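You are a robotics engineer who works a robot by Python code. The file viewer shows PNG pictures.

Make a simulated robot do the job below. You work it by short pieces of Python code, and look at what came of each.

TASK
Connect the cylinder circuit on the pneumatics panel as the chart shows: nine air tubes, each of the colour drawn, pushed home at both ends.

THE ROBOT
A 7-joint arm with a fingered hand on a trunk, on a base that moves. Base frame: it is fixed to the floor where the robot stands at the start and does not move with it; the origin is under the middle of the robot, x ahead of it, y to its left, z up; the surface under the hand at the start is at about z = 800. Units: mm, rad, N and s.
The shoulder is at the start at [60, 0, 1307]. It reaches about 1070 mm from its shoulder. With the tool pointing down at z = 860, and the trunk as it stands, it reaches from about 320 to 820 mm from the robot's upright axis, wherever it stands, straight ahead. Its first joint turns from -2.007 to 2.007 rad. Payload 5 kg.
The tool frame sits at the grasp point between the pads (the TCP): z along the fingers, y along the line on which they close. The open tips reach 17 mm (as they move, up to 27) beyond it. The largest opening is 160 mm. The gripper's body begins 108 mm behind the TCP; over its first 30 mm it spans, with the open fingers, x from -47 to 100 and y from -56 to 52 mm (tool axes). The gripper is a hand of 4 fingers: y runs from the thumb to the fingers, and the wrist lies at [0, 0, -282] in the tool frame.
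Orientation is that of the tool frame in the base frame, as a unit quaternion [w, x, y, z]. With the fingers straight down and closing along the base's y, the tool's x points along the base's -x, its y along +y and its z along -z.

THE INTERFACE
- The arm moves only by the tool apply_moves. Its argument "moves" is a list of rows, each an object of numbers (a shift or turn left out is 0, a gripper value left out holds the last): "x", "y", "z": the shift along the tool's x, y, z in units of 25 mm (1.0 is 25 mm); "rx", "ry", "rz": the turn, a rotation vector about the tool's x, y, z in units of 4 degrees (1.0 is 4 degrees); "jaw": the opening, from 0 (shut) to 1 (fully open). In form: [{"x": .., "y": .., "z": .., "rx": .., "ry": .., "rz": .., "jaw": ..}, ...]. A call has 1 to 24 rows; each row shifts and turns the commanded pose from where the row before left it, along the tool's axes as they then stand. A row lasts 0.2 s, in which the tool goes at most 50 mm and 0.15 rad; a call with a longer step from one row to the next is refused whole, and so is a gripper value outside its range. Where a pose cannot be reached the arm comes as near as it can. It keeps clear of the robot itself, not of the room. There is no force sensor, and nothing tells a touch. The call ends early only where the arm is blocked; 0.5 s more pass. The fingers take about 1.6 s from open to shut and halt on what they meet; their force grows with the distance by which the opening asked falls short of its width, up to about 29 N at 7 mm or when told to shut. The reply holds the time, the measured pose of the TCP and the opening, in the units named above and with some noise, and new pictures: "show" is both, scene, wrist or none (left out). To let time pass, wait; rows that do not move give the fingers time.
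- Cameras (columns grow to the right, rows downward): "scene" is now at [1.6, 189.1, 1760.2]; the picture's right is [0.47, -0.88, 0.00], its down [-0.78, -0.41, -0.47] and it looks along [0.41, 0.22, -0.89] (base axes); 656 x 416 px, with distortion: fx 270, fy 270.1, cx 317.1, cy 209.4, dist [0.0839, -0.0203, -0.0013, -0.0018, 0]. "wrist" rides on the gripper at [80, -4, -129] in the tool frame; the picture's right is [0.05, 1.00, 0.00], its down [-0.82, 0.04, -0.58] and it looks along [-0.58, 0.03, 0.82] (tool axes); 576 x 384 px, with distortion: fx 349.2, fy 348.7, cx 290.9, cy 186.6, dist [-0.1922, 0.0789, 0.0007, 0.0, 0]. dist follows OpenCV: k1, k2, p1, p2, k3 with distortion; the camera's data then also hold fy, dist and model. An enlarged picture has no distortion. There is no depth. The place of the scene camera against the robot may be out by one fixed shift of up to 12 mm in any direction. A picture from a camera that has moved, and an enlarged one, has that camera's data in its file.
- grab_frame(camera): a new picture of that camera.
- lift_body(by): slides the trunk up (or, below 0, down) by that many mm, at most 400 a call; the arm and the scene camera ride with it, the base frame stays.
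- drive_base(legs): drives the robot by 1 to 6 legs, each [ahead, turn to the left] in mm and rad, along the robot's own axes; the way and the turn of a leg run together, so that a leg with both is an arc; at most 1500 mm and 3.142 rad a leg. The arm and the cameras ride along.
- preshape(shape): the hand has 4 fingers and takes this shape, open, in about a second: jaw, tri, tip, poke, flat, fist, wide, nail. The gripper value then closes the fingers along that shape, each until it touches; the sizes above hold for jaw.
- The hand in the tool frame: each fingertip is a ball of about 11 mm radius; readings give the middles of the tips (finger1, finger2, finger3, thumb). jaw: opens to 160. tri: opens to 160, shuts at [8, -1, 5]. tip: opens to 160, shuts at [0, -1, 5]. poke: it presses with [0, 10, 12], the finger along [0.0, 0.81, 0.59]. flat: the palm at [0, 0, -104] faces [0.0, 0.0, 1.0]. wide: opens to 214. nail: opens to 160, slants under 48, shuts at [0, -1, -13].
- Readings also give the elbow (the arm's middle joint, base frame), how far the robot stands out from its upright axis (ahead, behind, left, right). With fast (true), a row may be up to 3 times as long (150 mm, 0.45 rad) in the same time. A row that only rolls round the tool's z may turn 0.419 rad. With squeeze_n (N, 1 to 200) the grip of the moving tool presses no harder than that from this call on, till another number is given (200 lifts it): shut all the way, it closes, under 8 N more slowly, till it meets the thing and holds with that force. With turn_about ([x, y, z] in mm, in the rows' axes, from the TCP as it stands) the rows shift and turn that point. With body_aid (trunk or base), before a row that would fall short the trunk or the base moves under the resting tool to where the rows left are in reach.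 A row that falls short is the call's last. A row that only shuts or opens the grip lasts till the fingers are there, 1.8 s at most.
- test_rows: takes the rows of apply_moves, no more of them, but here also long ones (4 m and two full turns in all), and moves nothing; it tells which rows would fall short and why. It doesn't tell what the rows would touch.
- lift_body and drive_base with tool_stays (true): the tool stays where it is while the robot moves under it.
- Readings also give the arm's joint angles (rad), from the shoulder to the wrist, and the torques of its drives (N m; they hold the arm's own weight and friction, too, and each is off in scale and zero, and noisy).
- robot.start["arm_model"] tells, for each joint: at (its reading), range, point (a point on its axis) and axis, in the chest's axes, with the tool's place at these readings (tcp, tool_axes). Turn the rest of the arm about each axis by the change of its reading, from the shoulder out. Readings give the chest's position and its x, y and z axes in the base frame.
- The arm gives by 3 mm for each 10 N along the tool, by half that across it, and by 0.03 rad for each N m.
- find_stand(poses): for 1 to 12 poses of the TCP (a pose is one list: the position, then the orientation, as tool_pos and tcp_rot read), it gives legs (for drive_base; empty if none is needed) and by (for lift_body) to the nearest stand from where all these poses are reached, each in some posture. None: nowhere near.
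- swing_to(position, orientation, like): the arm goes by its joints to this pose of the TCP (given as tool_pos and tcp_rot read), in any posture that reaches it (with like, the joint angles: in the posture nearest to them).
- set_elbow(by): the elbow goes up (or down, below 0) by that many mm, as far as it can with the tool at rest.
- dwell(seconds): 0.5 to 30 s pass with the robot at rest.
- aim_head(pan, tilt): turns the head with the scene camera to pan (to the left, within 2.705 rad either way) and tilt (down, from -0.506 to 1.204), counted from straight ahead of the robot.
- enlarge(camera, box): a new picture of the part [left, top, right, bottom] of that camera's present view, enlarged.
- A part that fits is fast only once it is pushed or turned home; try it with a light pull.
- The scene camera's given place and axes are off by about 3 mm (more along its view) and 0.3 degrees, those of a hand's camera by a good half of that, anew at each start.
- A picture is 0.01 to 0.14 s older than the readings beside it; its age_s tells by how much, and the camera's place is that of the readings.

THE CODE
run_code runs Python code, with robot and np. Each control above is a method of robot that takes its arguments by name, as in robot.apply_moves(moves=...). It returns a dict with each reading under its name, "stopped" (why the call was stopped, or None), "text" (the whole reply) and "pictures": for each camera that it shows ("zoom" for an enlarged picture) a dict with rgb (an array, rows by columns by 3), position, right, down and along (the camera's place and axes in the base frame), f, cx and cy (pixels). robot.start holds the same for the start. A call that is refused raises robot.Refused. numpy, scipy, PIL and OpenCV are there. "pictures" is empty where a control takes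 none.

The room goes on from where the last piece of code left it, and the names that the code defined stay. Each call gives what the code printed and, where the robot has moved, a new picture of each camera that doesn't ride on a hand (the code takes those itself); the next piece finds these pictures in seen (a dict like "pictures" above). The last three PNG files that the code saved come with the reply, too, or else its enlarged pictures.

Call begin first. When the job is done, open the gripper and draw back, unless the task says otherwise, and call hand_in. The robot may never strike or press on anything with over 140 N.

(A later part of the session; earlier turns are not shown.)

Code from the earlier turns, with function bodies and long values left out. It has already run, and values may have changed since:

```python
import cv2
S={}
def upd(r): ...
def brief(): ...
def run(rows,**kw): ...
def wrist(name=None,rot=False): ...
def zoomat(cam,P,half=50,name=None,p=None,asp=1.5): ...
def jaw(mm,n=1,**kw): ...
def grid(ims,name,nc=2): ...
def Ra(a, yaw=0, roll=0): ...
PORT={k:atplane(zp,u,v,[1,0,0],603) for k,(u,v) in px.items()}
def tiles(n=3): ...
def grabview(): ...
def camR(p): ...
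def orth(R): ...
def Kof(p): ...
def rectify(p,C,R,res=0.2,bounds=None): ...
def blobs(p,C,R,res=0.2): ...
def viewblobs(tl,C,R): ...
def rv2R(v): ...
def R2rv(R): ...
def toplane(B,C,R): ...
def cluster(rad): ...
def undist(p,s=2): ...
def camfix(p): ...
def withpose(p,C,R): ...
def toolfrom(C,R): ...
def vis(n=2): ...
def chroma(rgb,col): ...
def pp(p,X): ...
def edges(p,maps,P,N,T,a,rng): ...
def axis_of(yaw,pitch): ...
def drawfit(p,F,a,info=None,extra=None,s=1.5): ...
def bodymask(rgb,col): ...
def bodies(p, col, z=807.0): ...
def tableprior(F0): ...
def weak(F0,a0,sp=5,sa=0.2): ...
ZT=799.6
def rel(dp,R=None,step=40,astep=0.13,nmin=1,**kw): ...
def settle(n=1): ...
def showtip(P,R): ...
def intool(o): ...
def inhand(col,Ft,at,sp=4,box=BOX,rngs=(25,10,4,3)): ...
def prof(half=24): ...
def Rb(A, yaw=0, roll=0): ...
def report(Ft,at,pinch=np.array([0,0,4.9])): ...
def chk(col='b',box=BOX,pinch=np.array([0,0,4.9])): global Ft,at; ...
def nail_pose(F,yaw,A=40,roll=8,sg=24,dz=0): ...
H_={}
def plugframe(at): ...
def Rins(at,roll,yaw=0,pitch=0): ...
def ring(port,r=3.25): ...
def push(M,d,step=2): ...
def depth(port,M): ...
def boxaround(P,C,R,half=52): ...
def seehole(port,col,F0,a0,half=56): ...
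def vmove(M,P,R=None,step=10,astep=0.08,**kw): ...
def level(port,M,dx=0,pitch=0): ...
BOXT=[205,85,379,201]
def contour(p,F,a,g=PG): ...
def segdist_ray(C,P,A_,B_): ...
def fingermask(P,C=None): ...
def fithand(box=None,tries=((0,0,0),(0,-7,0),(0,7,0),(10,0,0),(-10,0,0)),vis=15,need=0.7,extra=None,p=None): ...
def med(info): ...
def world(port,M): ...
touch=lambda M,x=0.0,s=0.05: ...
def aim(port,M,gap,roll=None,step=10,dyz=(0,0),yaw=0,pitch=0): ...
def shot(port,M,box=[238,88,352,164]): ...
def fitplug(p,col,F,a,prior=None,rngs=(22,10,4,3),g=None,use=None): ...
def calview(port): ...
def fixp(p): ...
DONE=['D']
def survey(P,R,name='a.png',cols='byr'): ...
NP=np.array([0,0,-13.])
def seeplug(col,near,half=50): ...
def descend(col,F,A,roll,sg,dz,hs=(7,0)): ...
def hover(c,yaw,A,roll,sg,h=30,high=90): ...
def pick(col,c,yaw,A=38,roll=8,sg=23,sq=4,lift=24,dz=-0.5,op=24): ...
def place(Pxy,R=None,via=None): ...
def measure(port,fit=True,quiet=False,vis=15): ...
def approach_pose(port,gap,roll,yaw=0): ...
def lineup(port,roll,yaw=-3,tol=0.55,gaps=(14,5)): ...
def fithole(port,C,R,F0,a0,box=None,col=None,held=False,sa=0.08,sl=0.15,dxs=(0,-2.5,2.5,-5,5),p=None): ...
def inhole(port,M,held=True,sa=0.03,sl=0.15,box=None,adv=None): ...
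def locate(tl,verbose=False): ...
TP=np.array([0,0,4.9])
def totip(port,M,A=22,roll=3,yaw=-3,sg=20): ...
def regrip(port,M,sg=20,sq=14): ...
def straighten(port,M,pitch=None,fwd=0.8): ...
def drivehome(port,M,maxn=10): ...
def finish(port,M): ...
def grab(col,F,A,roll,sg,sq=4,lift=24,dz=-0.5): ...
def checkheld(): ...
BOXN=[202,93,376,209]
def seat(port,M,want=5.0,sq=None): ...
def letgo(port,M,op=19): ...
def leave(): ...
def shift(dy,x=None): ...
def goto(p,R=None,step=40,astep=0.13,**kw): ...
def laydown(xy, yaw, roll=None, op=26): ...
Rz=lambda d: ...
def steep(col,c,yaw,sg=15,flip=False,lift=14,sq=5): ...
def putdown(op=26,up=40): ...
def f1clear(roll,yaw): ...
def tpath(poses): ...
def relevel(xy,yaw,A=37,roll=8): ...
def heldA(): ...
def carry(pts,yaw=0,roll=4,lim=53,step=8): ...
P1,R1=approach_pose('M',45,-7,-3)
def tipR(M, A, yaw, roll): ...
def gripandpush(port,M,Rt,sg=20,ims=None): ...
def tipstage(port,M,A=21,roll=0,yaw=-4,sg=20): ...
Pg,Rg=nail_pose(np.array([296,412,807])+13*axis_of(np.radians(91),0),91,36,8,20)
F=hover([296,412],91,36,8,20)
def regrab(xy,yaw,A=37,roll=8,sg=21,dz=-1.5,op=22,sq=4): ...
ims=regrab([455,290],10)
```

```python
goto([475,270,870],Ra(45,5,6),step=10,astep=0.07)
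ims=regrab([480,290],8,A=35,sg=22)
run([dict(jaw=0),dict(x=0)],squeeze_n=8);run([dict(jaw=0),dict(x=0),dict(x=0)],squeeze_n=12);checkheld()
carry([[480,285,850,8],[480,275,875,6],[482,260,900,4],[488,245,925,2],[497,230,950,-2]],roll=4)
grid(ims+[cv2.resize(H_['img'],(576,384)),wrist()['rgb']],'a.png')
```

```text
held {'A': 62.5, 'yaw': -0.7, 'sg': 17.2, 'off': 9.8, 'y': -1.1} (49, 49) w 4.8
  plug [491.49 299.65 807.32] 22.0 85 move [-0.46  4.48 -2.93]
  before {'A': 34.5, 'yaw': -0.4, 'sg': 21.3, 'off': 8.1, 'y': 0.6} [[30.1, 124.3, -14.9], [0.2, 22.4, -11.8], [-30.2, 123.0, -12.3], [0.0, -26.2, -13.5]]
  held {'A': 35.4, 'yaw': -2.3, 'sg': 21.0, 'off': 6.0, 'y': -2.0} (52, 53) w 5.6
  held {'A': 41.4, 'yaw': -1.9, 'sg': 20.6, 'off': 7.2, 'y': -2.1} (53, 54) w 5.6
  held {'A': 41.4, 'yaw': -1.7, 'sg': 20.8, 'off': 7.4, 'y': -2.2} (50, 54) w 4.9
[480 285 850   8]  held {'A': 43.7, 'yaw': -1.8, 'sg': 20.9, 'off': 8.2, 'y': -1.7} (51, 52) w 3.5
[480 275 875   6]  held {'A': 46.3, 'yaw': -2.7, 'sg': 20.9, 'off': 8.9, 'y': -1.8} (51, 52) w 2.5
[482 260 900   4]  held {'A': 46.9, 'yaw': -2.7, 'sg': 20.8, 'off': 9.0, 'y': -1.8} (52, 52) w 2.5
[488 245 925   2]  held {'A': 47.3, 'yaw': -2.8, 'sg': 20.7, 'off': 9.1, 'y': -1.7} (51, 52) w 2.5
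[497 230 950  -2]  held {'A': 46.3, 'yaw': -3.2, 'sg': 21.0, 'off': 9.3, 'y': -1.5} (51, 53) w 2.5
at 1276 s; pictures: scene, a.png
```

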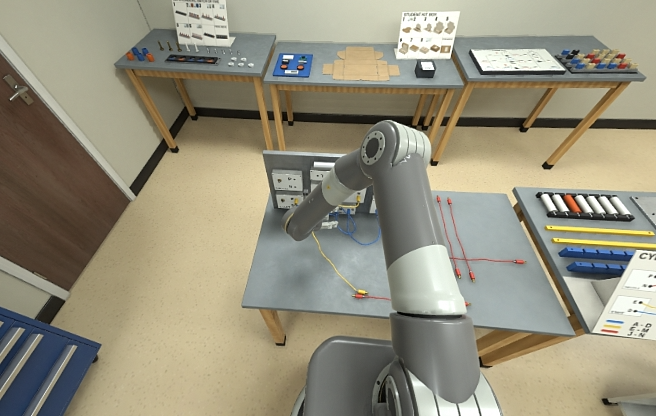

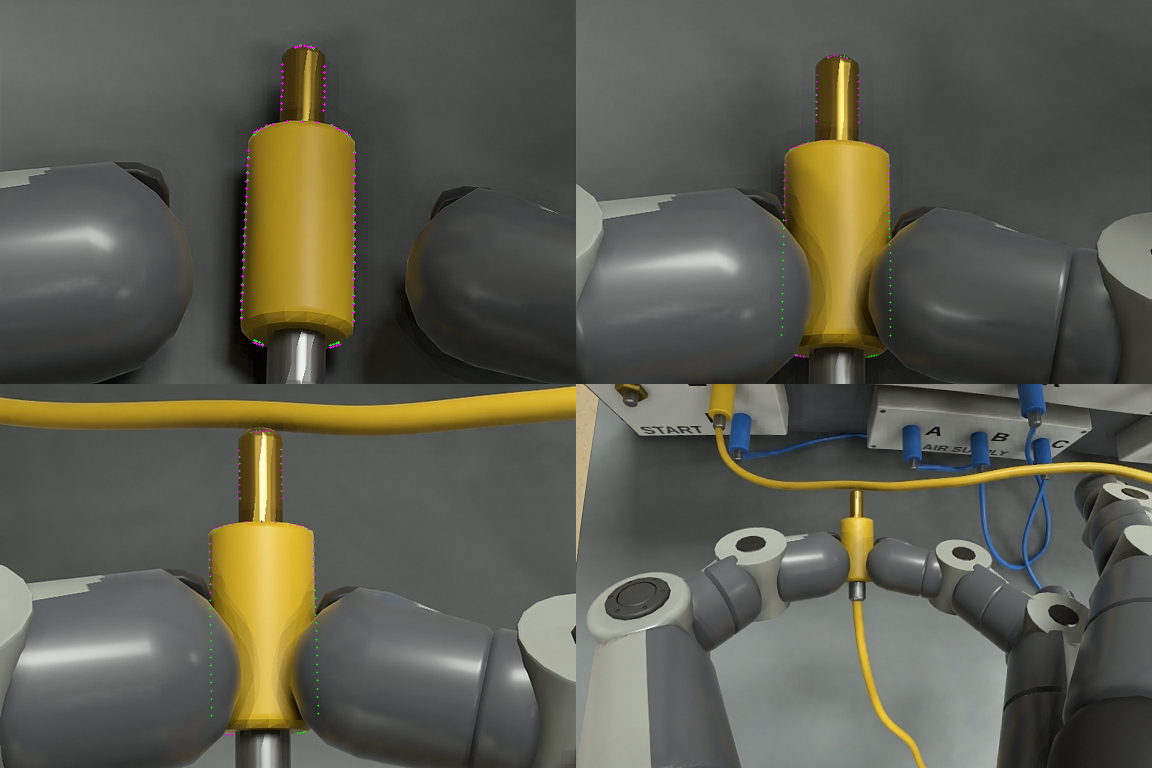

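```python
print(f1clear(5,-4))
P1,R1=approach_pose('H',45,5,-4);goto(P1,R1,step=7,astep=0.06);checkheld()
assert heldA()<53
M=measure('H');aim('H',M,25,roll=5,yaw=-4);M=measure('H')
assert heldA()<53
M=lineup('H',5,yaw=-4);brief();print(f1clear(5,-4));grid([cv2.resize(H_['img'],(576,384)),wrist()['rgb']],'a.png')
```

```text
{'f1': array([ -3. , -97.5,  26.9]), 'f3': array([-57.9, -95.9, -14.5]), 'cam': np.float64(-23.4)}
  held {'A': 48.7, 'yaw': -2.7, 'sg': 20.4, 'off': 9.0, 'y': -1.8} (45, 52) w 2.5
  t1277.3 tip-port [-48.51  -0.25   4.72] yaw/pitch [-4.4  2.3] marks 28 0.1 | hand [48.7, -2.7, 20.4, 9.1, -1.8] (45, 52) w 2.5 tq4 -5.38
  t1278.2 tip-port [-24.93   1.62   0.2 ] yaw/pitch [-4.2  0.3] marks 29 0.07 | hand [48.8, -2.5, 20.4, 9.0, -1.9] (49, 52) w 2.5 tq4 -6.04
  t1278.2 tip-port [-24.92   1.61   0.21] yaw/pitch [-4.2  0.4] marks 29 0.07 | hand [48.8, -2.5, 20.4, 9.0, -1.9] (49, 52) w 2.5 tq4 -6.04
  t1279.1 tip-port [-13.66  -0.41  -0.33] yaw/pitch [-3.7 -0.2] marks 27 0.07 | hand [48.7, -2.5, 20.4, 8.9, -1.9] (51, 52) w 2.5 tq4 -6.61
  t1279.9 tip-port [-6.24 -0.29  0.5 ] yaw/pitch [-4.2 -0.3] marks 20 0.07 | hand [48.7, -2.5, 20.4, 8.9, -1.9] (51, 52) w 2.5 tq4 -6.64
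  t1280.7 tip-port [-1.45 -0.69 -1.27] yaw/pitch [-4.3 -1.4] marks 21 0.06 | hand [47.6, -2.5, 20.6, 9.1, -1.9] (52, 52) w 2.5 tq4 -6.99
  t1281.7 tip-port [-2.58  0.98  0.61] yaw/pitch [-3.8  1.3] marks 27 0.06 | hand [48.7, -2.5, 20.4, 9.0, -1.9] (50, 51) w 2.5 tq4 -6.73
  t1282.6 tip-port [-3.21 -0.2   0.54] yaw/pitch [-4.1  0.2] marks 21 0.06 | hand [48.9, -2.5, 20.4, 9.0, -1.9] (50, 51) w 2.5 tq4 -7.26
  t1283.1 tip-port [-1.88 -0.52 -0.26] yaw/pitch [-4.2 -0.2] marks 23 0.06 | hand [48.5, -2.5, 20.5, 9.1, -1.9] (51, 51) w 2.5 tq4 -6.96
  t1284.0 tip-port [-2.96  0.22 -0.2 ] yaw/pitch [-4.1  0.2] marks 25 0.05 | hand [48.9, -2.5, 20.4, 9.0, -1.9] (50, 51) w 2.5 tq4 -6.88
  f1 [588.74 121.12 978.9 ]
t 1284.0 T [577.9  218.28 951.1 ] z [0.651, -0.145, -0.745] x [0.75, -0.029, 0.66] w 2.5 q [-0.1, 1.22, 0.52, 1.54, 1.34, -0.92, 0.74] stop None
{'f1': array([ -0. , -97.5,  25. ]), 'f3': array([-57.5, -96.4, -14.2]), 'cam': np.float64(-17.1)}
at 1284 s; pictures: scene, a.png
```

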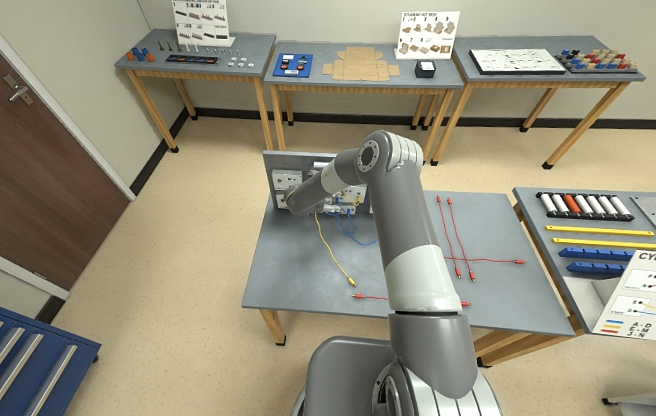

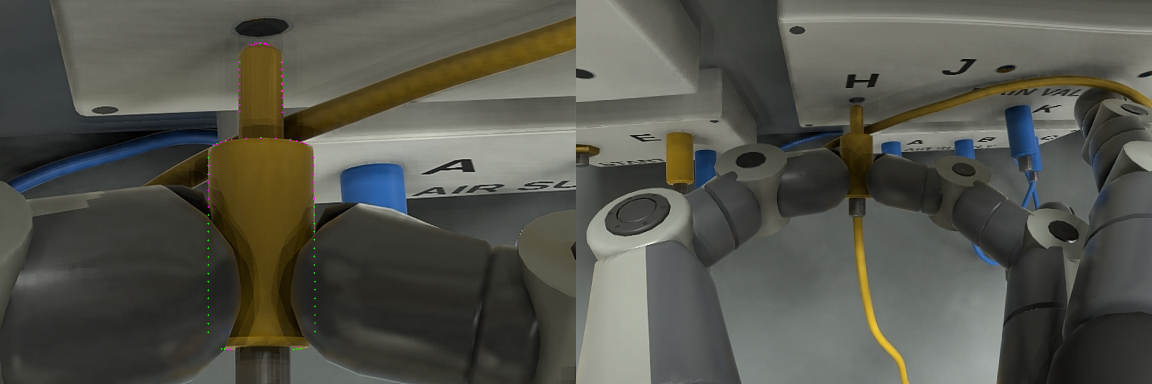

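```python
aim('H',M,3,roll=3,yaw=-7);M=lineup('H',3,yaw=-7)
M,ims=seat('H',M,want=3.3)
grid(ims+[wrist()['rgb']],'b.png')
```

```text
t1284.8 tip-port [-2.25  0.34 -0.03] yaw/pitch [-6.7 -0.3] marks 15 0.07 | hand [48.8, -2.6, 20.4, 9.0, -1.8] (50, 52) w 2.6 tq4 -6.97
  f1 [584.67 121.48 975.14]
  t1285.8 depth 1.5 hand moved [ 3.76 -0.11 -0.36] off [-0.08  0.03] yaw/pitch [-7.7  1.9] marks 18 | [51.0, -1.6, 20.1, 9.8, -1.9] 37 13 w 2.6 tq4 -7.2
  t1286.5 depth 2.6 hand moved [ 1.15 -0.1  -0.57] off [0.12 0.01] yaw/pitch [-7.2  2.8] marks 19 | [52.0, -1.9, 19.8, 9.7, -1.9] 36 13 w 3.1 tq4 -8.37
  t1287.1 depth 3.3 hand moved [ 3.13 -0.77 -0.33] off [ 0.31 -0.07] yaw/pitch [-5.6  6.2] marks 7 | [55.4, -3.5, 16.8, 10.9, -1.7] 23 13 w 2.5 tq4 -8.8
at 1288 s; pictures: scene, b.png
```

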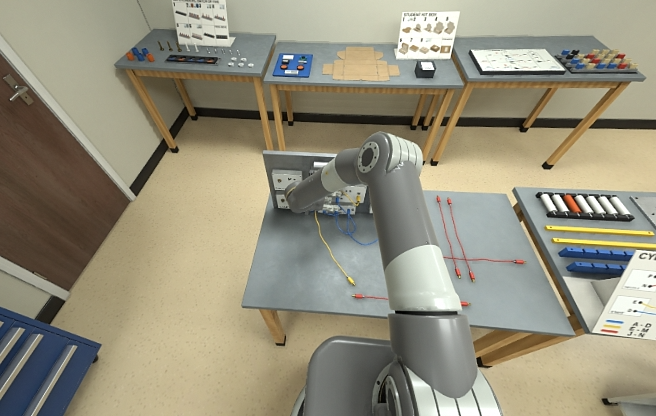

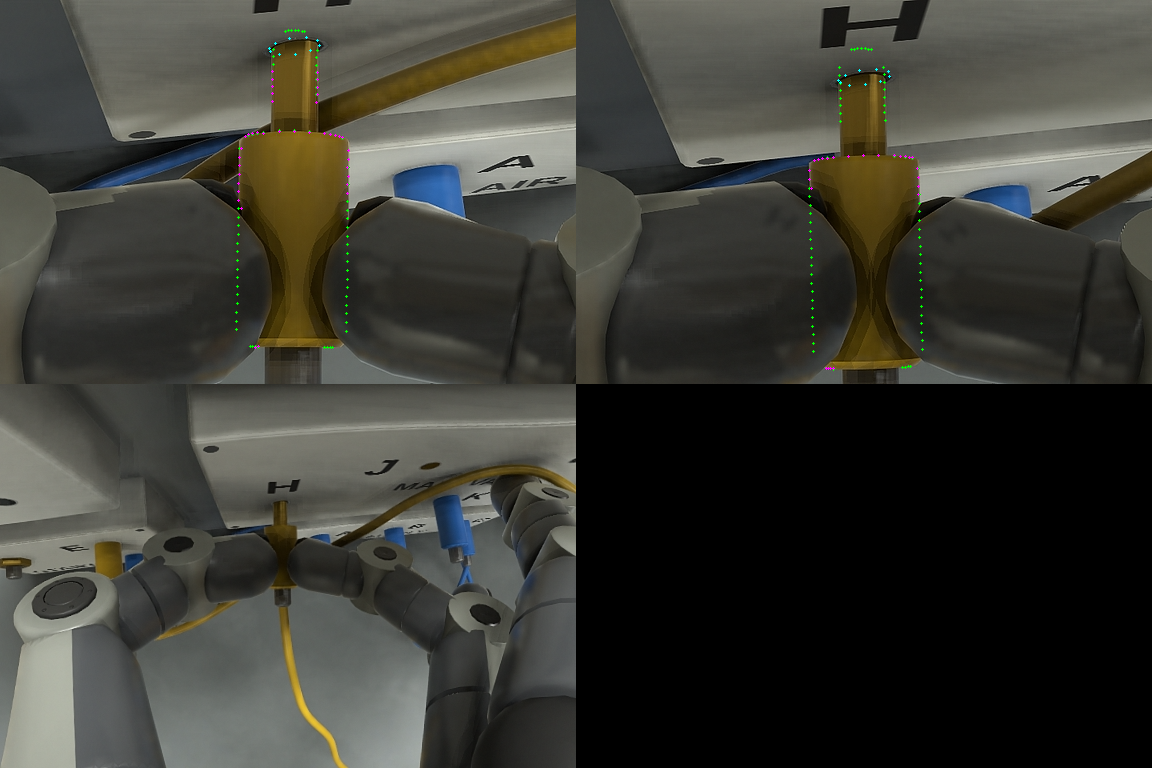

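```python
M=letgo('H',M);grid([M['img'],wrist()['rgb']],'b.png')
if M['d']>2: M=tipstage('H',M,A=21,roll=-12,yaw=-5)
```

```text
t1290.0 depth 3.0 hand moved [-0.17  0.49  0.31] off [0.1  0.06] yaw/pitch [-2.5  7.1] marks 23 | [56.5, -6.4, 16.5, 11.7, 0.3] 70 13 w 19.2 tq4 -7.01
  t1298.3 depth 10.7 hand moved [-2.57  0.17  4.51] off [0.01 0.04] yaw/pitch [-2.8 42.8] marks 30 | [53.9, -10.6, 12.6, 47.8, 6.2] 5 0 w 24.9 tq4 -3.79
Traceback (most recent call last):
  File "code147", line 2, in <module>
    if M['d']>2: M=tipstage('H',M,A=21,roll=-12,yaw=-5)
                   ~~~~~~~~^^^^^^^^^^^^^^^^^^^^^^^^^^^^
  File "code139", line 24, in tipstage
    if M['info']['n']<40: grid([M['img'],wrist()['rgb']],'a.png');raise RuntimeError('plug not found in the hole')
                                                                  ^^^^^^^^^^^^^^^^^^^^^^^^^^^^^^^^^^^^^^^^^^^^^^^^
RuntimeError: plug not found in the hole
at 1298 s; pictures: scene, b.png, a.png
```

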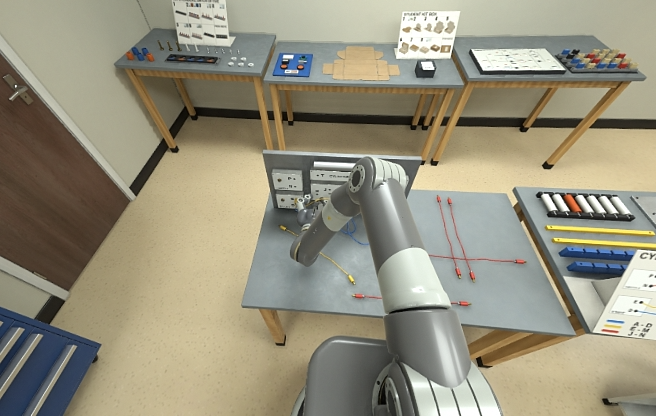

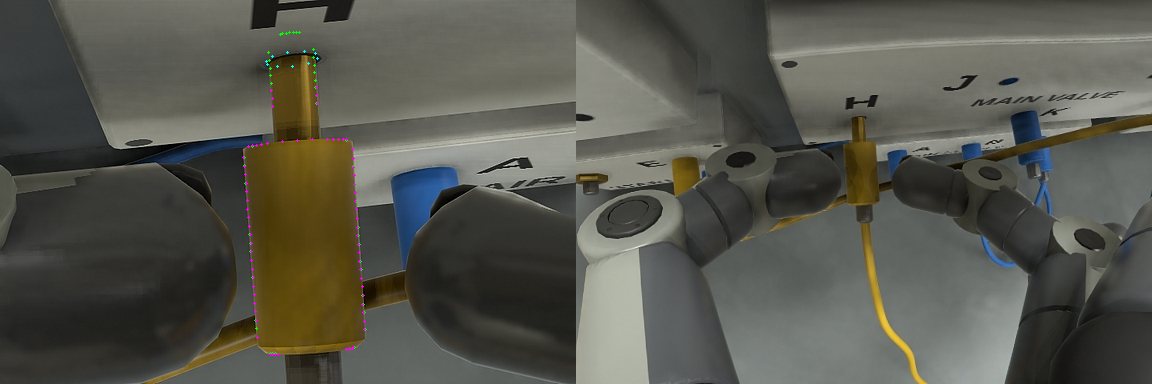

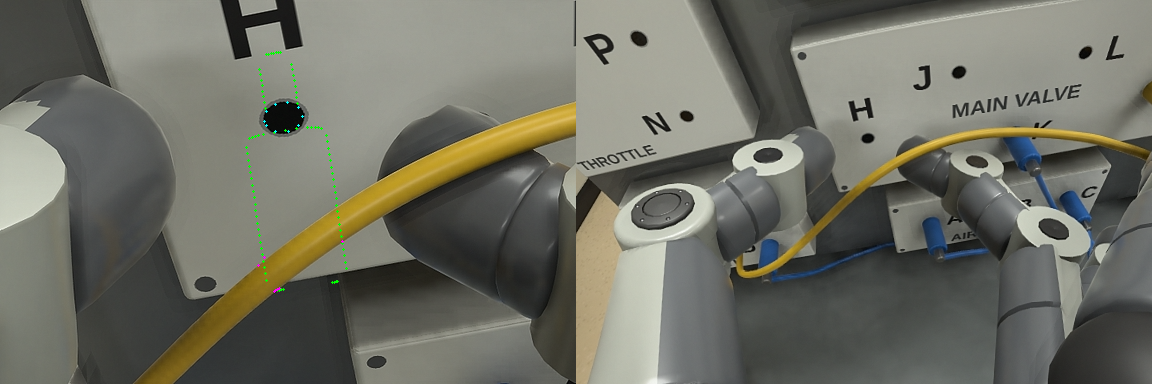

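```python
rel([-45,0,-12],step=8);rel([-55,0,0],step=10);w=wrist('b.png')
upd(robot.preshape(shape='nail'));goto([430,240,1030],Ra(40,0))
out=survey([430,240,1030],Ra(52,0),'a.png','y')
```

```text
t 1305.0 T [ 430.38  238.74 1029.9 ] z [0.612, -0.003, -0.791] x [0.791, 0.001, 0.612] w 159.7 q [0.03, 0.93, 0.7, 2.07, 1.27, -0.96, 0.96] stop None
y [517.98 367.96] 61
y [293.81  60.16] -144
at 1305 s; pictures: scene, b.png, a.png
```

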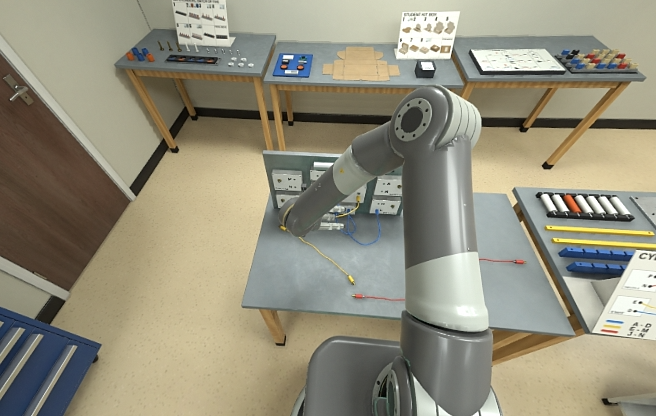

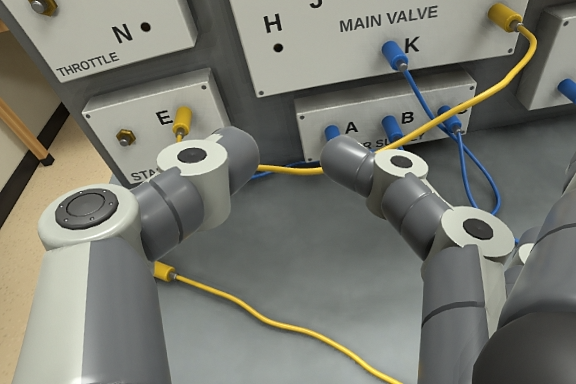

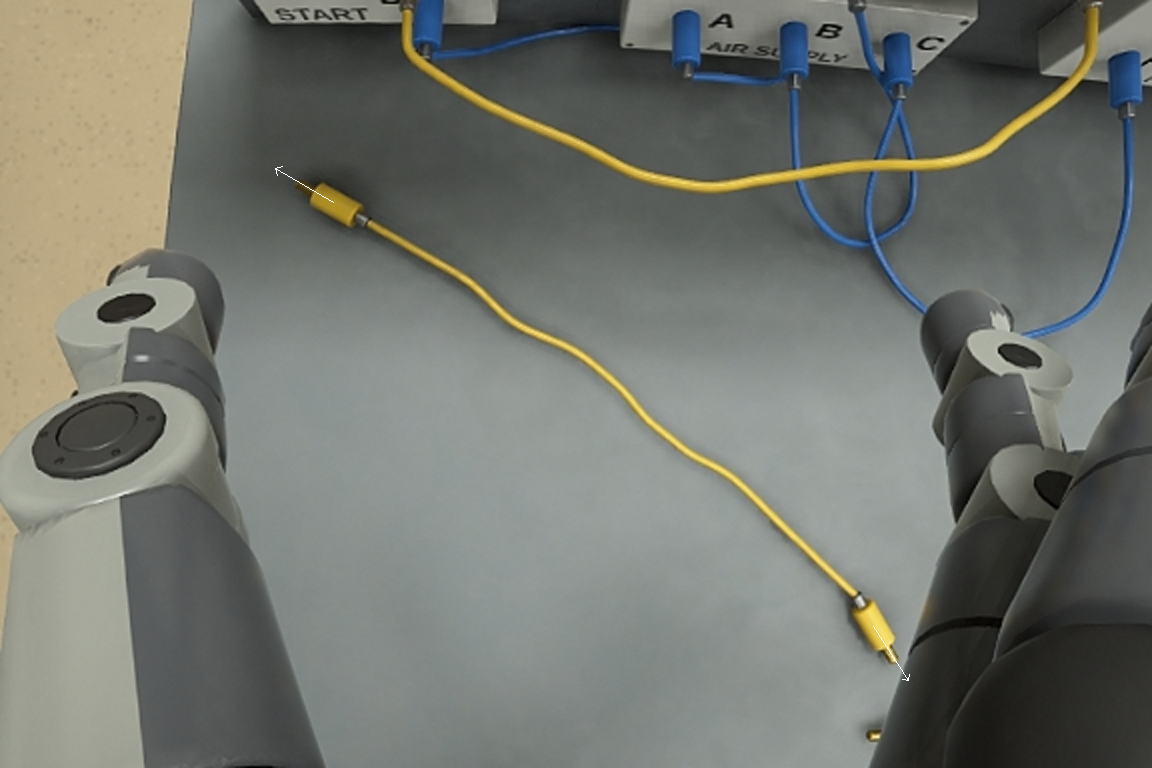

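```python
from scipy import ndimage as ndi
def tubemask(p,col):
    rgb=p['rgb'].astype(float);r,g,b=rgb[...,0],rgb[...,1],rgb[...,2]
    if col=='y': return (r>1.6*b+10)&(g>1.35*b+8)&(r-g<0.45*r)&(r>60)
    if col=='b': return (b>1.6*r+8)&(b>45)
    return (r>1.8*g+8)&(r>1.8*b+8)&(r>50)
def carve(views,col,xr=(400,603),yr=(-120,400),zr=(800,1100),d=3):
    X,Y,Z=np.meshgrid(np.arange(*xr,d),np.arange(*yr,d),np.arange(*zr,d),indexing='ij');P=np.c_[X.ravel(),Y.ravel(),Z.ravel()].astype(float);ok=np.ones(len(P),bool)
    for p in views:
        q=undist(p) if p.get('dist') is not None else p;m=ndi.binary_dilation(tubemask(q,col),iterations=2);idx=np.nonzero(ok)[0]
        U=np.round(pp(q,P[idx])).astype(int);H,W=m.shape;ins=(U[:,0]>=0)&(U[:,0]<W)&(U[:,1]>=0)&(U[:,1]<H)
        g=np.zeros(len(idx),bool);g[ins]=m[U[ins,1],U[ins,0]];ok[idx]=g
    return P[ok]
v=[fixp(wrist())]
goto([440,200,980],Ra(25,0));settle();v.append(fixp(wrist()))
goto([400,190,930],Ra(22,0));settle();v.append(fixp(wrist('b.png')))
Pt=carve(v,'y',zr=(815,1000))
for y in range(40,320,20):
    s=Pt[np.abs(Pt[:,1]-y)<4]
    if len(s): print(y,np.round(np.median(s,0)),np.round(s.std(0)),len(s))
```

```text
60 [535.  63. 944.] [1. 0. 1.] 3
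80 [520.  81. 947.] [2. 1. 2.] 9
100 [508. 100. 947.] [3. 2. 3.] 12
120 [505. 120. 938.] [3. 2. 4.] 17
140 [508. 141. 929.] [3. 1. 4.] 13
160 [505. 159. 920.] [3. 1. 3.] 13
180 [499. 180. 917.] [3. 2. 3.] 16
200 [412. 200. 827.] [45.  2. 46.] 30
220 [505. 222. 908.] [38.  1. 45.] 27
240 [517. 240. 908.] [30.  2. 38.] 29
260 [523. 260. 906.] [37.  2. 44.] 22
280 [469. 279. 830.] [35.  1. 45.] 33
300 [542. 300. 908.] [33.  2. 46.] 62
at 1308 s; pictures: scene, b.png
```

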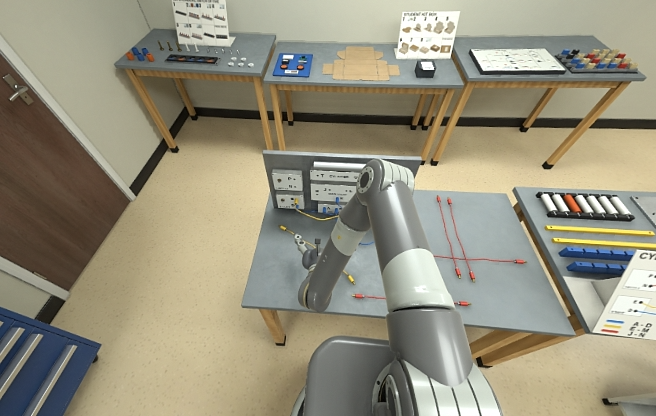

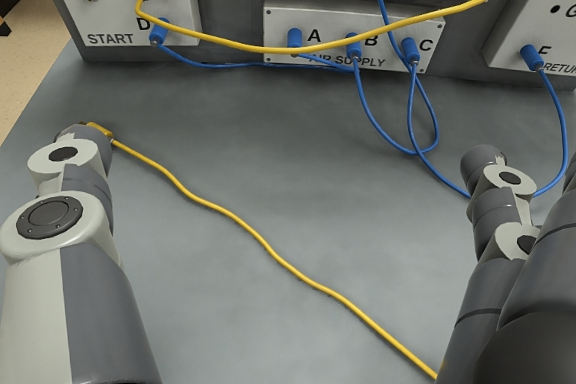

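```python
goto([440,200,1020],Ra(30,-5,6));jaw(0,1,squeeze_n=4)
goto([538,205,1010],step=20);goto([538,205,930],step=10);i1=wrist()['rgb']
goto([540,205,895],step=8);i2=wrist()['rgb'];goto([545,205,868],step=6);i3=wrist()['rgb']
goto([470,205,872],step=12);goto([420,205,950],Ra(25,0),step=20);jaw(160,1,squeeze_n=200);settle()
v=[fixp(wrist())];goto([430,220,1030],Ra(48,0));settle();v.append(fixp(wrist()))
grid([i1,i3,v[0]['rgb'],v[1]['rgb']],'a.png')
Pt=carve(v,'y',xr=(470,603),zr=(835,1000))
for y in range(40,320,20):
    s=Pt[np.abs(Pt[:,1]-y)<4]
    if len(s): print(y,np.round(np.median(s,0)),np.round(s.std(0)),len(s))
```

```text
t 1322.7 T [493.97 204.14 882.1 ] z [0.867, -0.098, -0.489] x [0.496, 0.071, 0.866] w 0.0 q [-0.08, 1.48, 0.51, 1.76, 0.9, -1.56, 1.42] stop None
Traceback (most recent call last):
  File "code150", line 4, in <module>
    goto([470,205,872],step=12);goto([420,205,950],Ra(25,0),step=20);jaw(160,1,squeeze_n=200);settle()
    ~~~~^^^^^^^^^^^^^^^^^^^^^^^
  File "code98", line 7, in goto
    if e>9 or ea>0.06: brief();raise RuntimeError('fell short by %.1f mm %.2f rad'%(e,ea))
                               ^^^^^^^^^^^^^^^^^^^^^^^^^^^^^^^^^^^^^^^^^^^^^^^^^^^^^^^^^^^
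RuntimeError: fell short by 26.0 mm 0.05 rad
at 1323 s; pictures: scene
```

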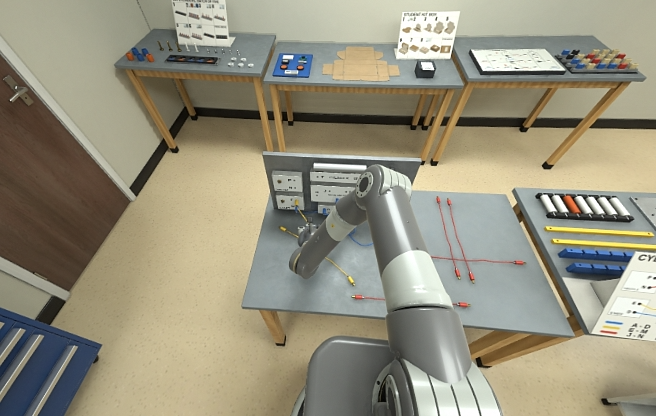

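```python
print(S['r']['joint torques'],S['r']['fingertips'],S['r']['text'][:300])
grid([i1,i2,i3,wrist()['rgb']],'a.png');z=zoomat('scene',[520,180,890],45,'b.png')
```

```text
[-6.84, 5.28, 5.22, 24.67, 6.61, 7.5, 0.69] [[30.3, 94.3, 5.2], [0.2, 5.0, -11.0], [-29.8, 105.3, -1.0], [-0.5, -14.1, -12.2]] time: 1322.7
tool_pos: [221.8, 486.3, 882.1]
tcp_rot: [-0.128, 0.8, 0.322, 0.489]
width: 0.0
shape: nail
fingertips: [[30.3, 94.3, 5.2], [0.2, 5.0, -11.0], [-29.8, 105.3, -1.0], [-0.5, -14.1, -12.2]]
joint angles: [-0.075, 1.478, 0.506, 1.756, 0.897, -1.555, 1.415]
joint torques: [-6.84, 5.28, 5.22,
at 1323 s; pictures: a.png, b.png
```

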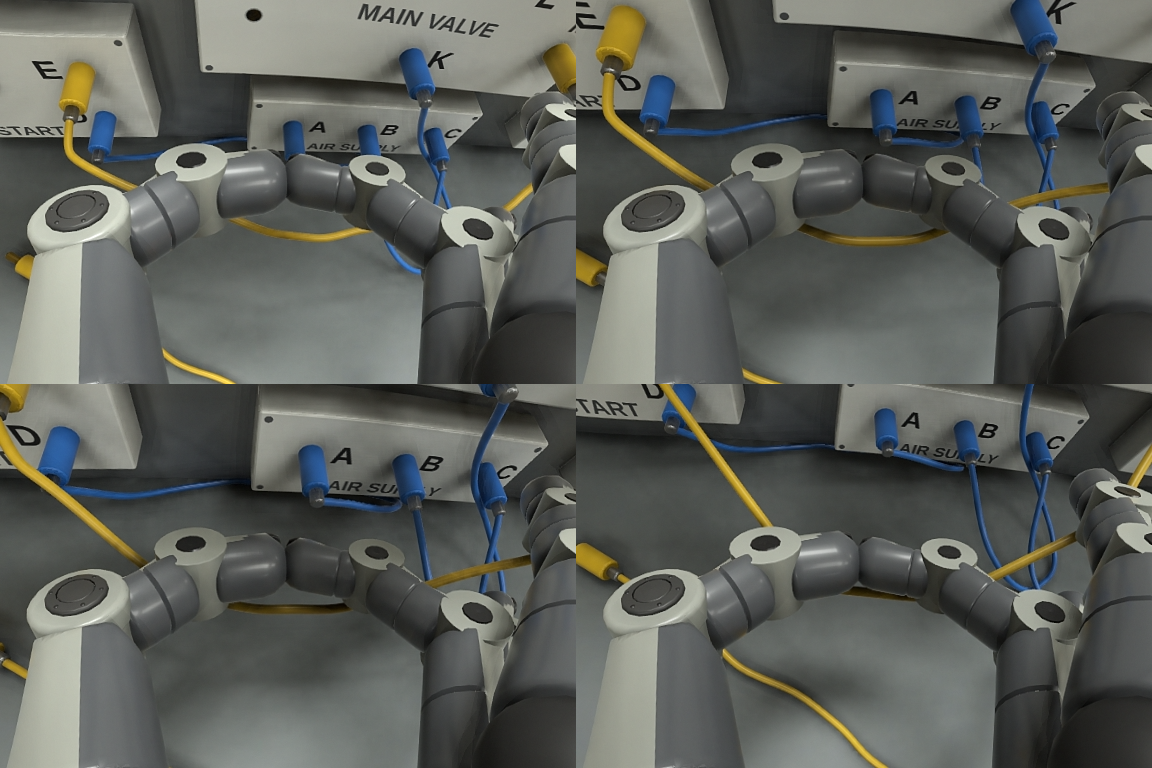

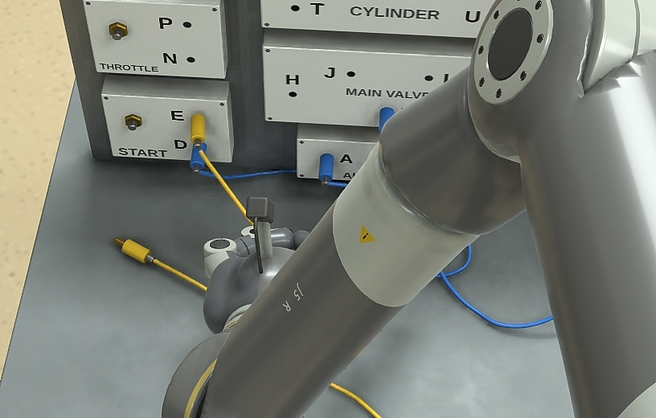

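```python
rel([50,0,-5],step=12);print(S['r']['joint torques']);brief();i1=wrist()['rgb']
goto([540,205,900],Ra(30,-5,6),step=8);i2=wrist()['rgb'];goto([535,205,950],step=8);i3=wrist()['rgb'];print(S['r']['joint torques']);brief()
grid([i1,i2,i3],'a.png')
```

```text
[-0.72, -23.49, 6.79, -0.7, 0.23, -0.59, 0.17]
t 1324.4 T [519.08 204.37 867.5 ] z [0.857, -0.129, -0.498] x [0.507, 0.051, 0.86] w 0.0 q [-0.09, 1.52, 0.5, 1.64, 0.91, -1.47, 1.36] stop None
[-0.46, -27.2, 7.36, -3.64, -0.71, -1.63, 0.01]
t 1327.6 T [534.7  204.83 949.8 ] z [0.858, -0.134, -0.496] x [0.506, 0.047, 0.862] w 0.0 q [-0.05, 1.35, 0.56, 1.75, 0.98, -1.44, 1.29] stop None
at 1328 s; pictures: scene, a.png
```

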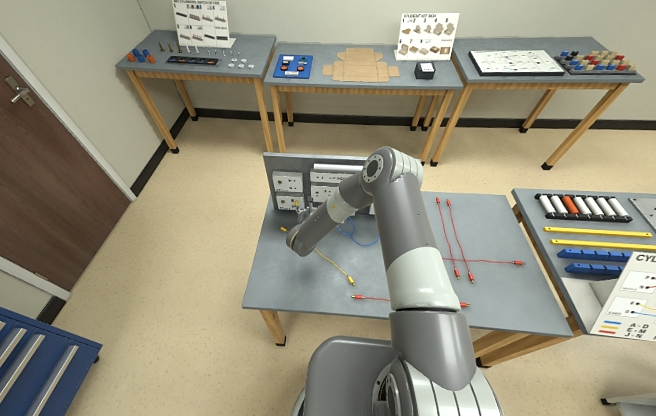

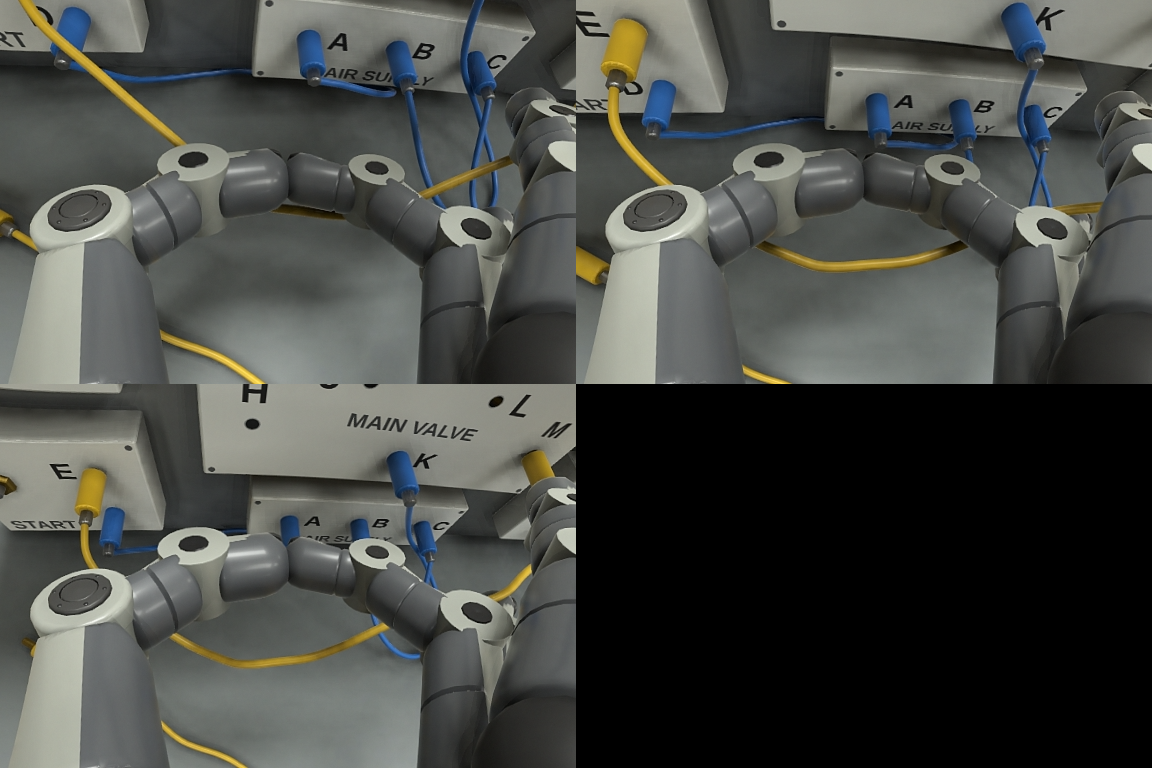

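```python
goto([530,205,1010],step=12);goto([480,205,1020],step=20);jaw(160,1,squeeze_n=200)
def checkport(port,col,back=70,up=45,A=25):
    goto(PORT[port]+[-back-20,0,up],Ra(A,0));settle();H_.update(col=col,P=TP)
    M=inhole(port,dict(F=PORT[port].copy(),a=np.array([1.,0,0]),tp=S['p']),held=False,sa=0.05,box=None);return M
ME=checkport('E','y',up=70,A=35);goto([480,200,1030]);MM=checkport('M','y',up=60,A=35)
grid([ME['img'],MM['img'],wrist()['rgb']],'a.png')
```

```text
t1335.7 depth 11.4 hand moved [-3.72 -0.2   2.55] off [-0.3   0.09] yaw/pitch [1.8 4.6] marks 36 | [39.3, -1.8, 82.8, 76.5, 3.6] 65 13 w 160.4 tq4 -3.78
  t1338.7 depth 10.9 hand moved [-3.11  0.59  3.77] off [0.17 0.08] yaw/pitch [-1.4  4.7] marks 48 | [39.8, 0.9, 84.2, 68.8, -2.6] 65 13 w 160.4 tq4 -3.27
at 1339 s; pictures: scene, a.png
```

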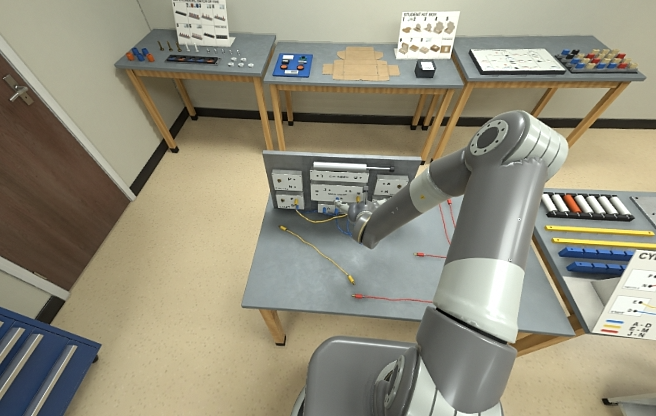

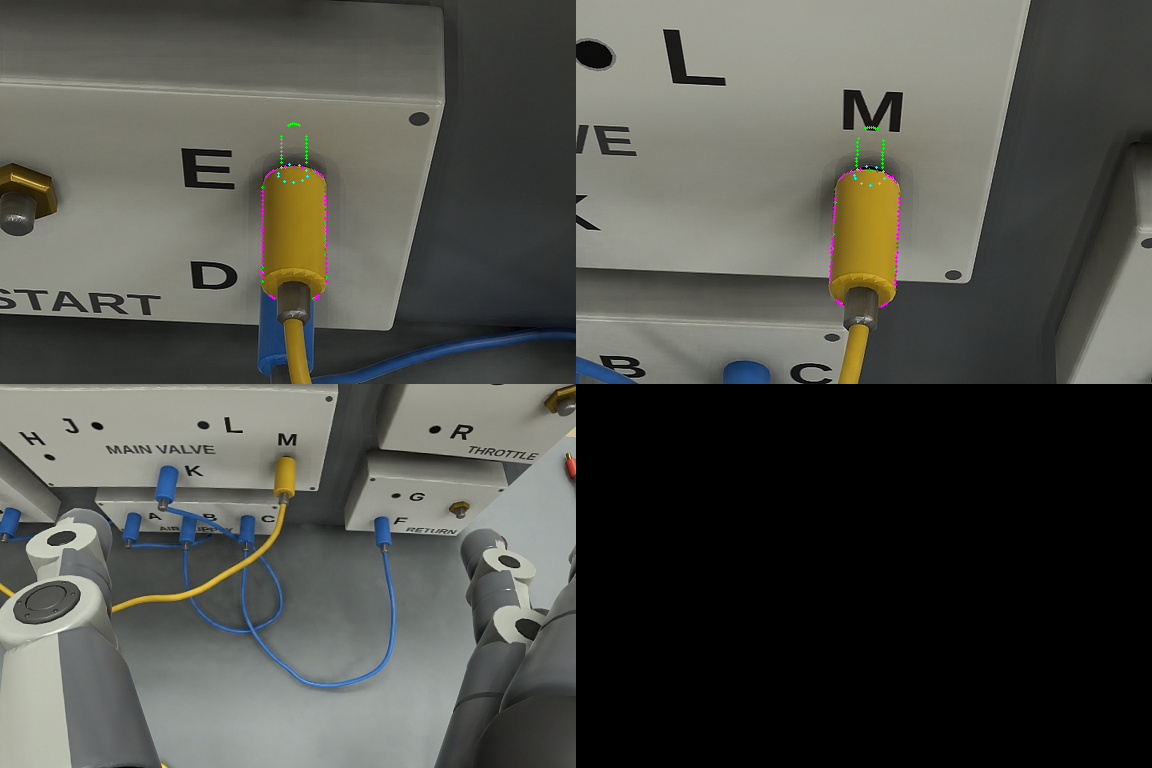

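```python
DONE[:]=[p for p in DONE if p not in 'EM']
def leave(shape='nail'):
    rel([-10,0,28],step=10);rel([-48,0,6],step=16)
    if shape: upd(robot.preshape(shape=shape))
def repush(port,col,M,A=21,roll=0,yaw=-4,sg=20):
    H_.update(col=col,P=TP,box=BOXT);Rt=tipR(M,A,yaw,roll);Pc=M['F']-sg*M['a']
    goto(Pc+[-50,0,65]-Rt@TP,Rt,step=20)
    if S['r']['shape']!='tip': upd(robot.preshape(shape='tip'))
    jaw(26,1,squeeze_n=200)
    goto(Pc+[-14,0,60]-Rt@TP,Rt,step=14);goto(Pc+[-8,0,26]-Rt@TP,Rt,step=10);settle()
    M=inhole(port,dict(M,tp=S['p']),held=False,sa=0.1,sl=0.3)
    assert M['info']['n']>40
    return gripandpush(port,M,tipR(M,A,yaw,roll),sg)
M=repush('M','y',MM,A=20,roll=-4,yaw=-5)
```

```text
t1346.5 depth 10.3 hand moved [-3.27 -1.88  3.12] off [0.2  0.71] yaw/pitch [-1.3  4.4] marks 21 | [19.5, -5.5, 28.0, 27.7, 2.1] 65 13 w 27.4 tq4 -1.85
  t1348.0 depth 10.1 hand moved [ 10.95  -1.58 -27.04] off [0.21 0.91] yaw/pitch [-1.2  4.3] marks 20 | [19.3, -5.1, 18.9, 0.2, -1.1] 65 13 w 27.4 tq4 -1.74
  t1348.9 depth 10.1 hand moved [-1.12  1.11  0.76] off [0.2  0.92] yaw/pitch [-1.3  4.2] marks 20 | [19.7, -4.6, 20.0, 0.4, 0.1] 65 13 w 27.4 tq4 -2.03
  t1351.1 depth 11.1 hand moved [ 0.53  0.18 -0.04] off [0.18 0.2 ] yaw/pitch [-0.5  5.3] marks 21 | [20.8, -5.3, 20.4, 1.5, 0.6] 28 13 w 11.6 tq4 -1.63
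  t1352.0 depth 11.4 hand moved [ 0.12  0.6  -0.32] off [0.23 0.24] yaw/pitch [-0.4  2.3] marks 21 | [22.2, -5.2, 20.5, 1.9, 1.0] 30 13 w 11.7 tq4 -2.74
  f1 at home [593.5 -54.4 975.8]
  t1352.5 depth 11.7 hand moved [ 0.53  0.15 -0.22] off [0.14 0.08] yaw/pitch [-0.8  3.5] marks 21 | [23.5, -4.9, 20.2, 2.3, 1.2] 30 13 w 12.0 tq4 -4.65
  t1353.1 depth 11.6 hand moved [ 0.55  0.02 -0.65] off [0.13 0.07] yaw/pitch [-0.8  4.1] marks 21 | [24.4, -4.9, 19.7, 1.8, 1.1] 29 13 w 11.6 tq4 -6.61
  t1353.8 depth 14.2 hand moved [2.82 0.15 0.35] off [0.15 0.02] yaw/pitch [-1.1  3.6] marks 20 | [24.0, -4.6, 19.4, 1.8, 1.2] 28 13 w 12.3 tq4 -7.39
  t1354.3 depth 14.7 hand moved [ 0.59 -0.12  0.08] off [0.1  0.01] yaw/pitch [-1.2  2.8] marks 20 | [23.2, -4.5, 19.3, 1.6, 1.1] 29 13 w 12.3 tq4 -8.1
  t1355.1 depth 14.7 hand moved [-0.99 -0.25  0.3 ] off [0.1  0.05] yaw/pitch [-0.7  3.3] marks 20 | [23.6, -5.0, 20.3, 2.1, 1.0] 30 13 w 11.6 tq4 -2.16
  t1358.4 depth 14.3 hand moved [-13.21  -0.66  22.63] off [0.1  0.23] yaw/pitch [-0.5  2.3] marks 21 | [22.5, -5.1, 32.2, 24.8, 1.8] 63 13 w 20.2 tq4 -2.75
M HOME ['D', 'A', 'B', 'K', 'C', 'F', 'M']
at 1358 s; pictures: scene, a.png
```

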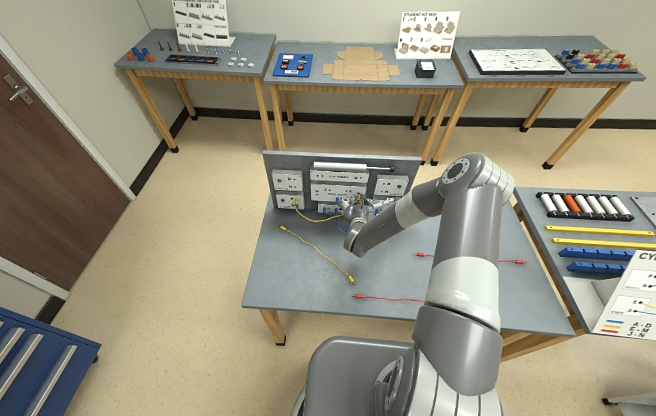

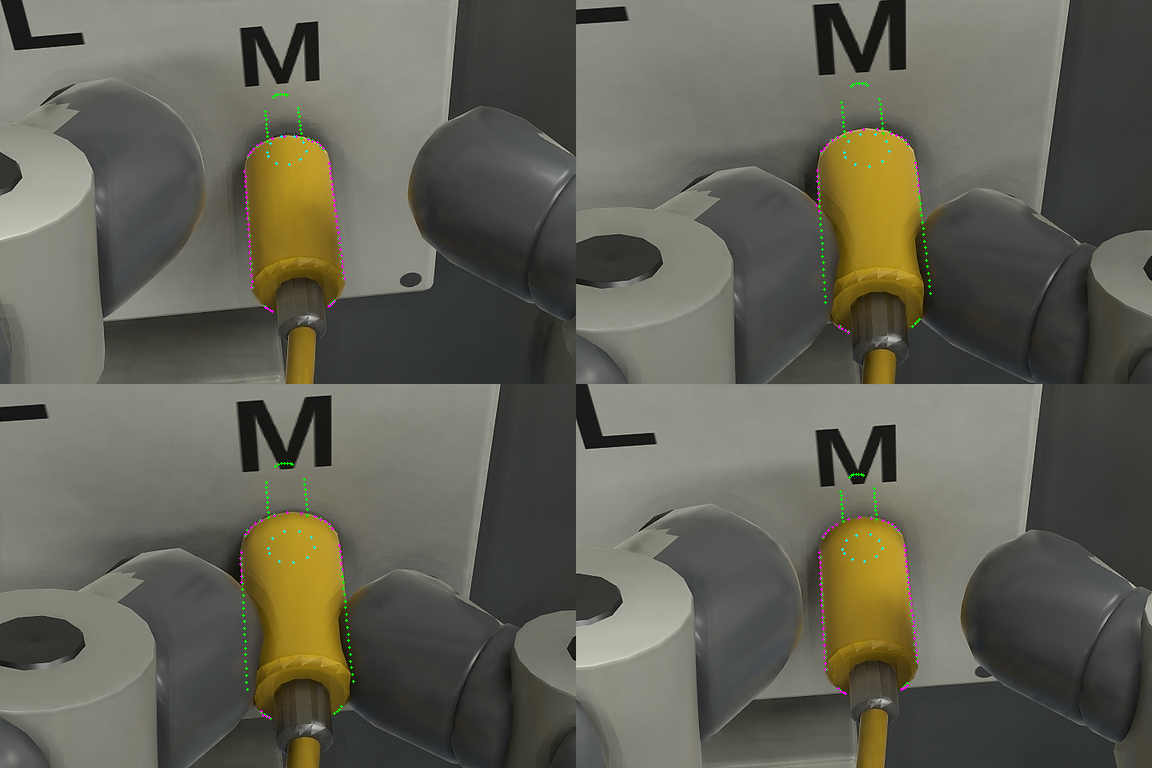

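```python
leave(None);goto([500,150,1030],step=25);goto([500,305,1010],step=25)
M=repush('E','y',ME,A=20,roll=12,yaw=-5)
```

```text
t1369.5 depth 11.3 hand moved [-2.9  -0.55  4.12] off [-0.26  0.35] yaw/pitch [2.2 4.2] marks 18 | [20.8, -5.2, 30.2, 28.4, -6.5] 52 12 w 25.3 tq4 -3.36
  t1371.0 depth 10.9 hand moved [ 12.11   1.36 -27.63] off [-0.2   0.77] yaw/pitch [2.4 3.9] marks 6 | [20.4, -5.0, 19.7, 0.3, 0.3] 60 10 w 25.3 tq4 -3.74
  t1373.3 depth 11.8 hand moved [ 0.23  0.08 -0.01] off [-0.28  0.37] yaw/pitch [4.7 7.3] marks 6 | [24.3, -6.4, 20.3, 2.1, 0.9] 27 13 w 8.6 tq4 -3.46
  t1374.2 depth 11.8 hand moved [ 0.25  0.11 -0.72] off [0.04 0.24] yaw/pitch [0.1 2.1] marks 6 | [23.7, -6.7, 20.1, 1.4, 1.1] 25 11 w 9.1 tq4 -4.69
  f1 at home [593.3 224.3 962.2]
  t1374.7 depth 12.1 hand moved [ 0.54  0.46 -0.26] off [0.02 0.14] yaw/pitch [0.2 4.4] marks 5 | [25.9, -6.3, 19.8, 2.1, 1.4] 27 12 w 9.2 tq4 -6.46
  t1375.1 depth 12.2 hand moved [ 0.37  0.11 -0.35] off [-0.04  0.08] yaw/pitch [-0.6  5.1] marks 5 | [26.4, -5.3, 19.5, 2.0, 1.3] 27 13 w 9.4 tq4 -8.01
  t1375.6 depth 14.1 hand moved [2.43 0.23 0.1 ] off [-0.06  0.01] yaw/pitch [-1.4  4.1] marks 6 | [25.4, -4.7, 19.1, 1.7, 1.4] 27 13 w 10.1 tq4 -8.77
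  t1376.1 depth 14.5 hand moved [ 1.06  0.04 -0.46] off [-0.04  0.02] yaw/pitch [-1.2  3.8] marks 5 | [25.1, -5.0, 18.5, 1.1, 1.6] 25 12 w 10.3 tq4 -9.32
  t1377.1 depth 14.6 hand moved [-1.38 -1.11  0.98] off [-0.24  0.1 ] yaw/pitch [-0.2  3. ] marks 6 | [24.4, -6.1, 19.9, 1.7, 0.9] 27 13 w 9.3 tq4 -4.48
  t1380.2 depth 14.5 hand moved [-12.73  -0.1   22.85] off [-0.24  0.09] yaw/pitch [1.2 3.2] marks 15 | [24.9, -7.5, 31.1, 24.8, -3.7] 46 13 w 20.1 tq4 -4.16
E HOME ['D', 'A', 'B', 'K', 'C', 'F', 'M', 'E']
at 1380 s; pictures: scene, a.png
```

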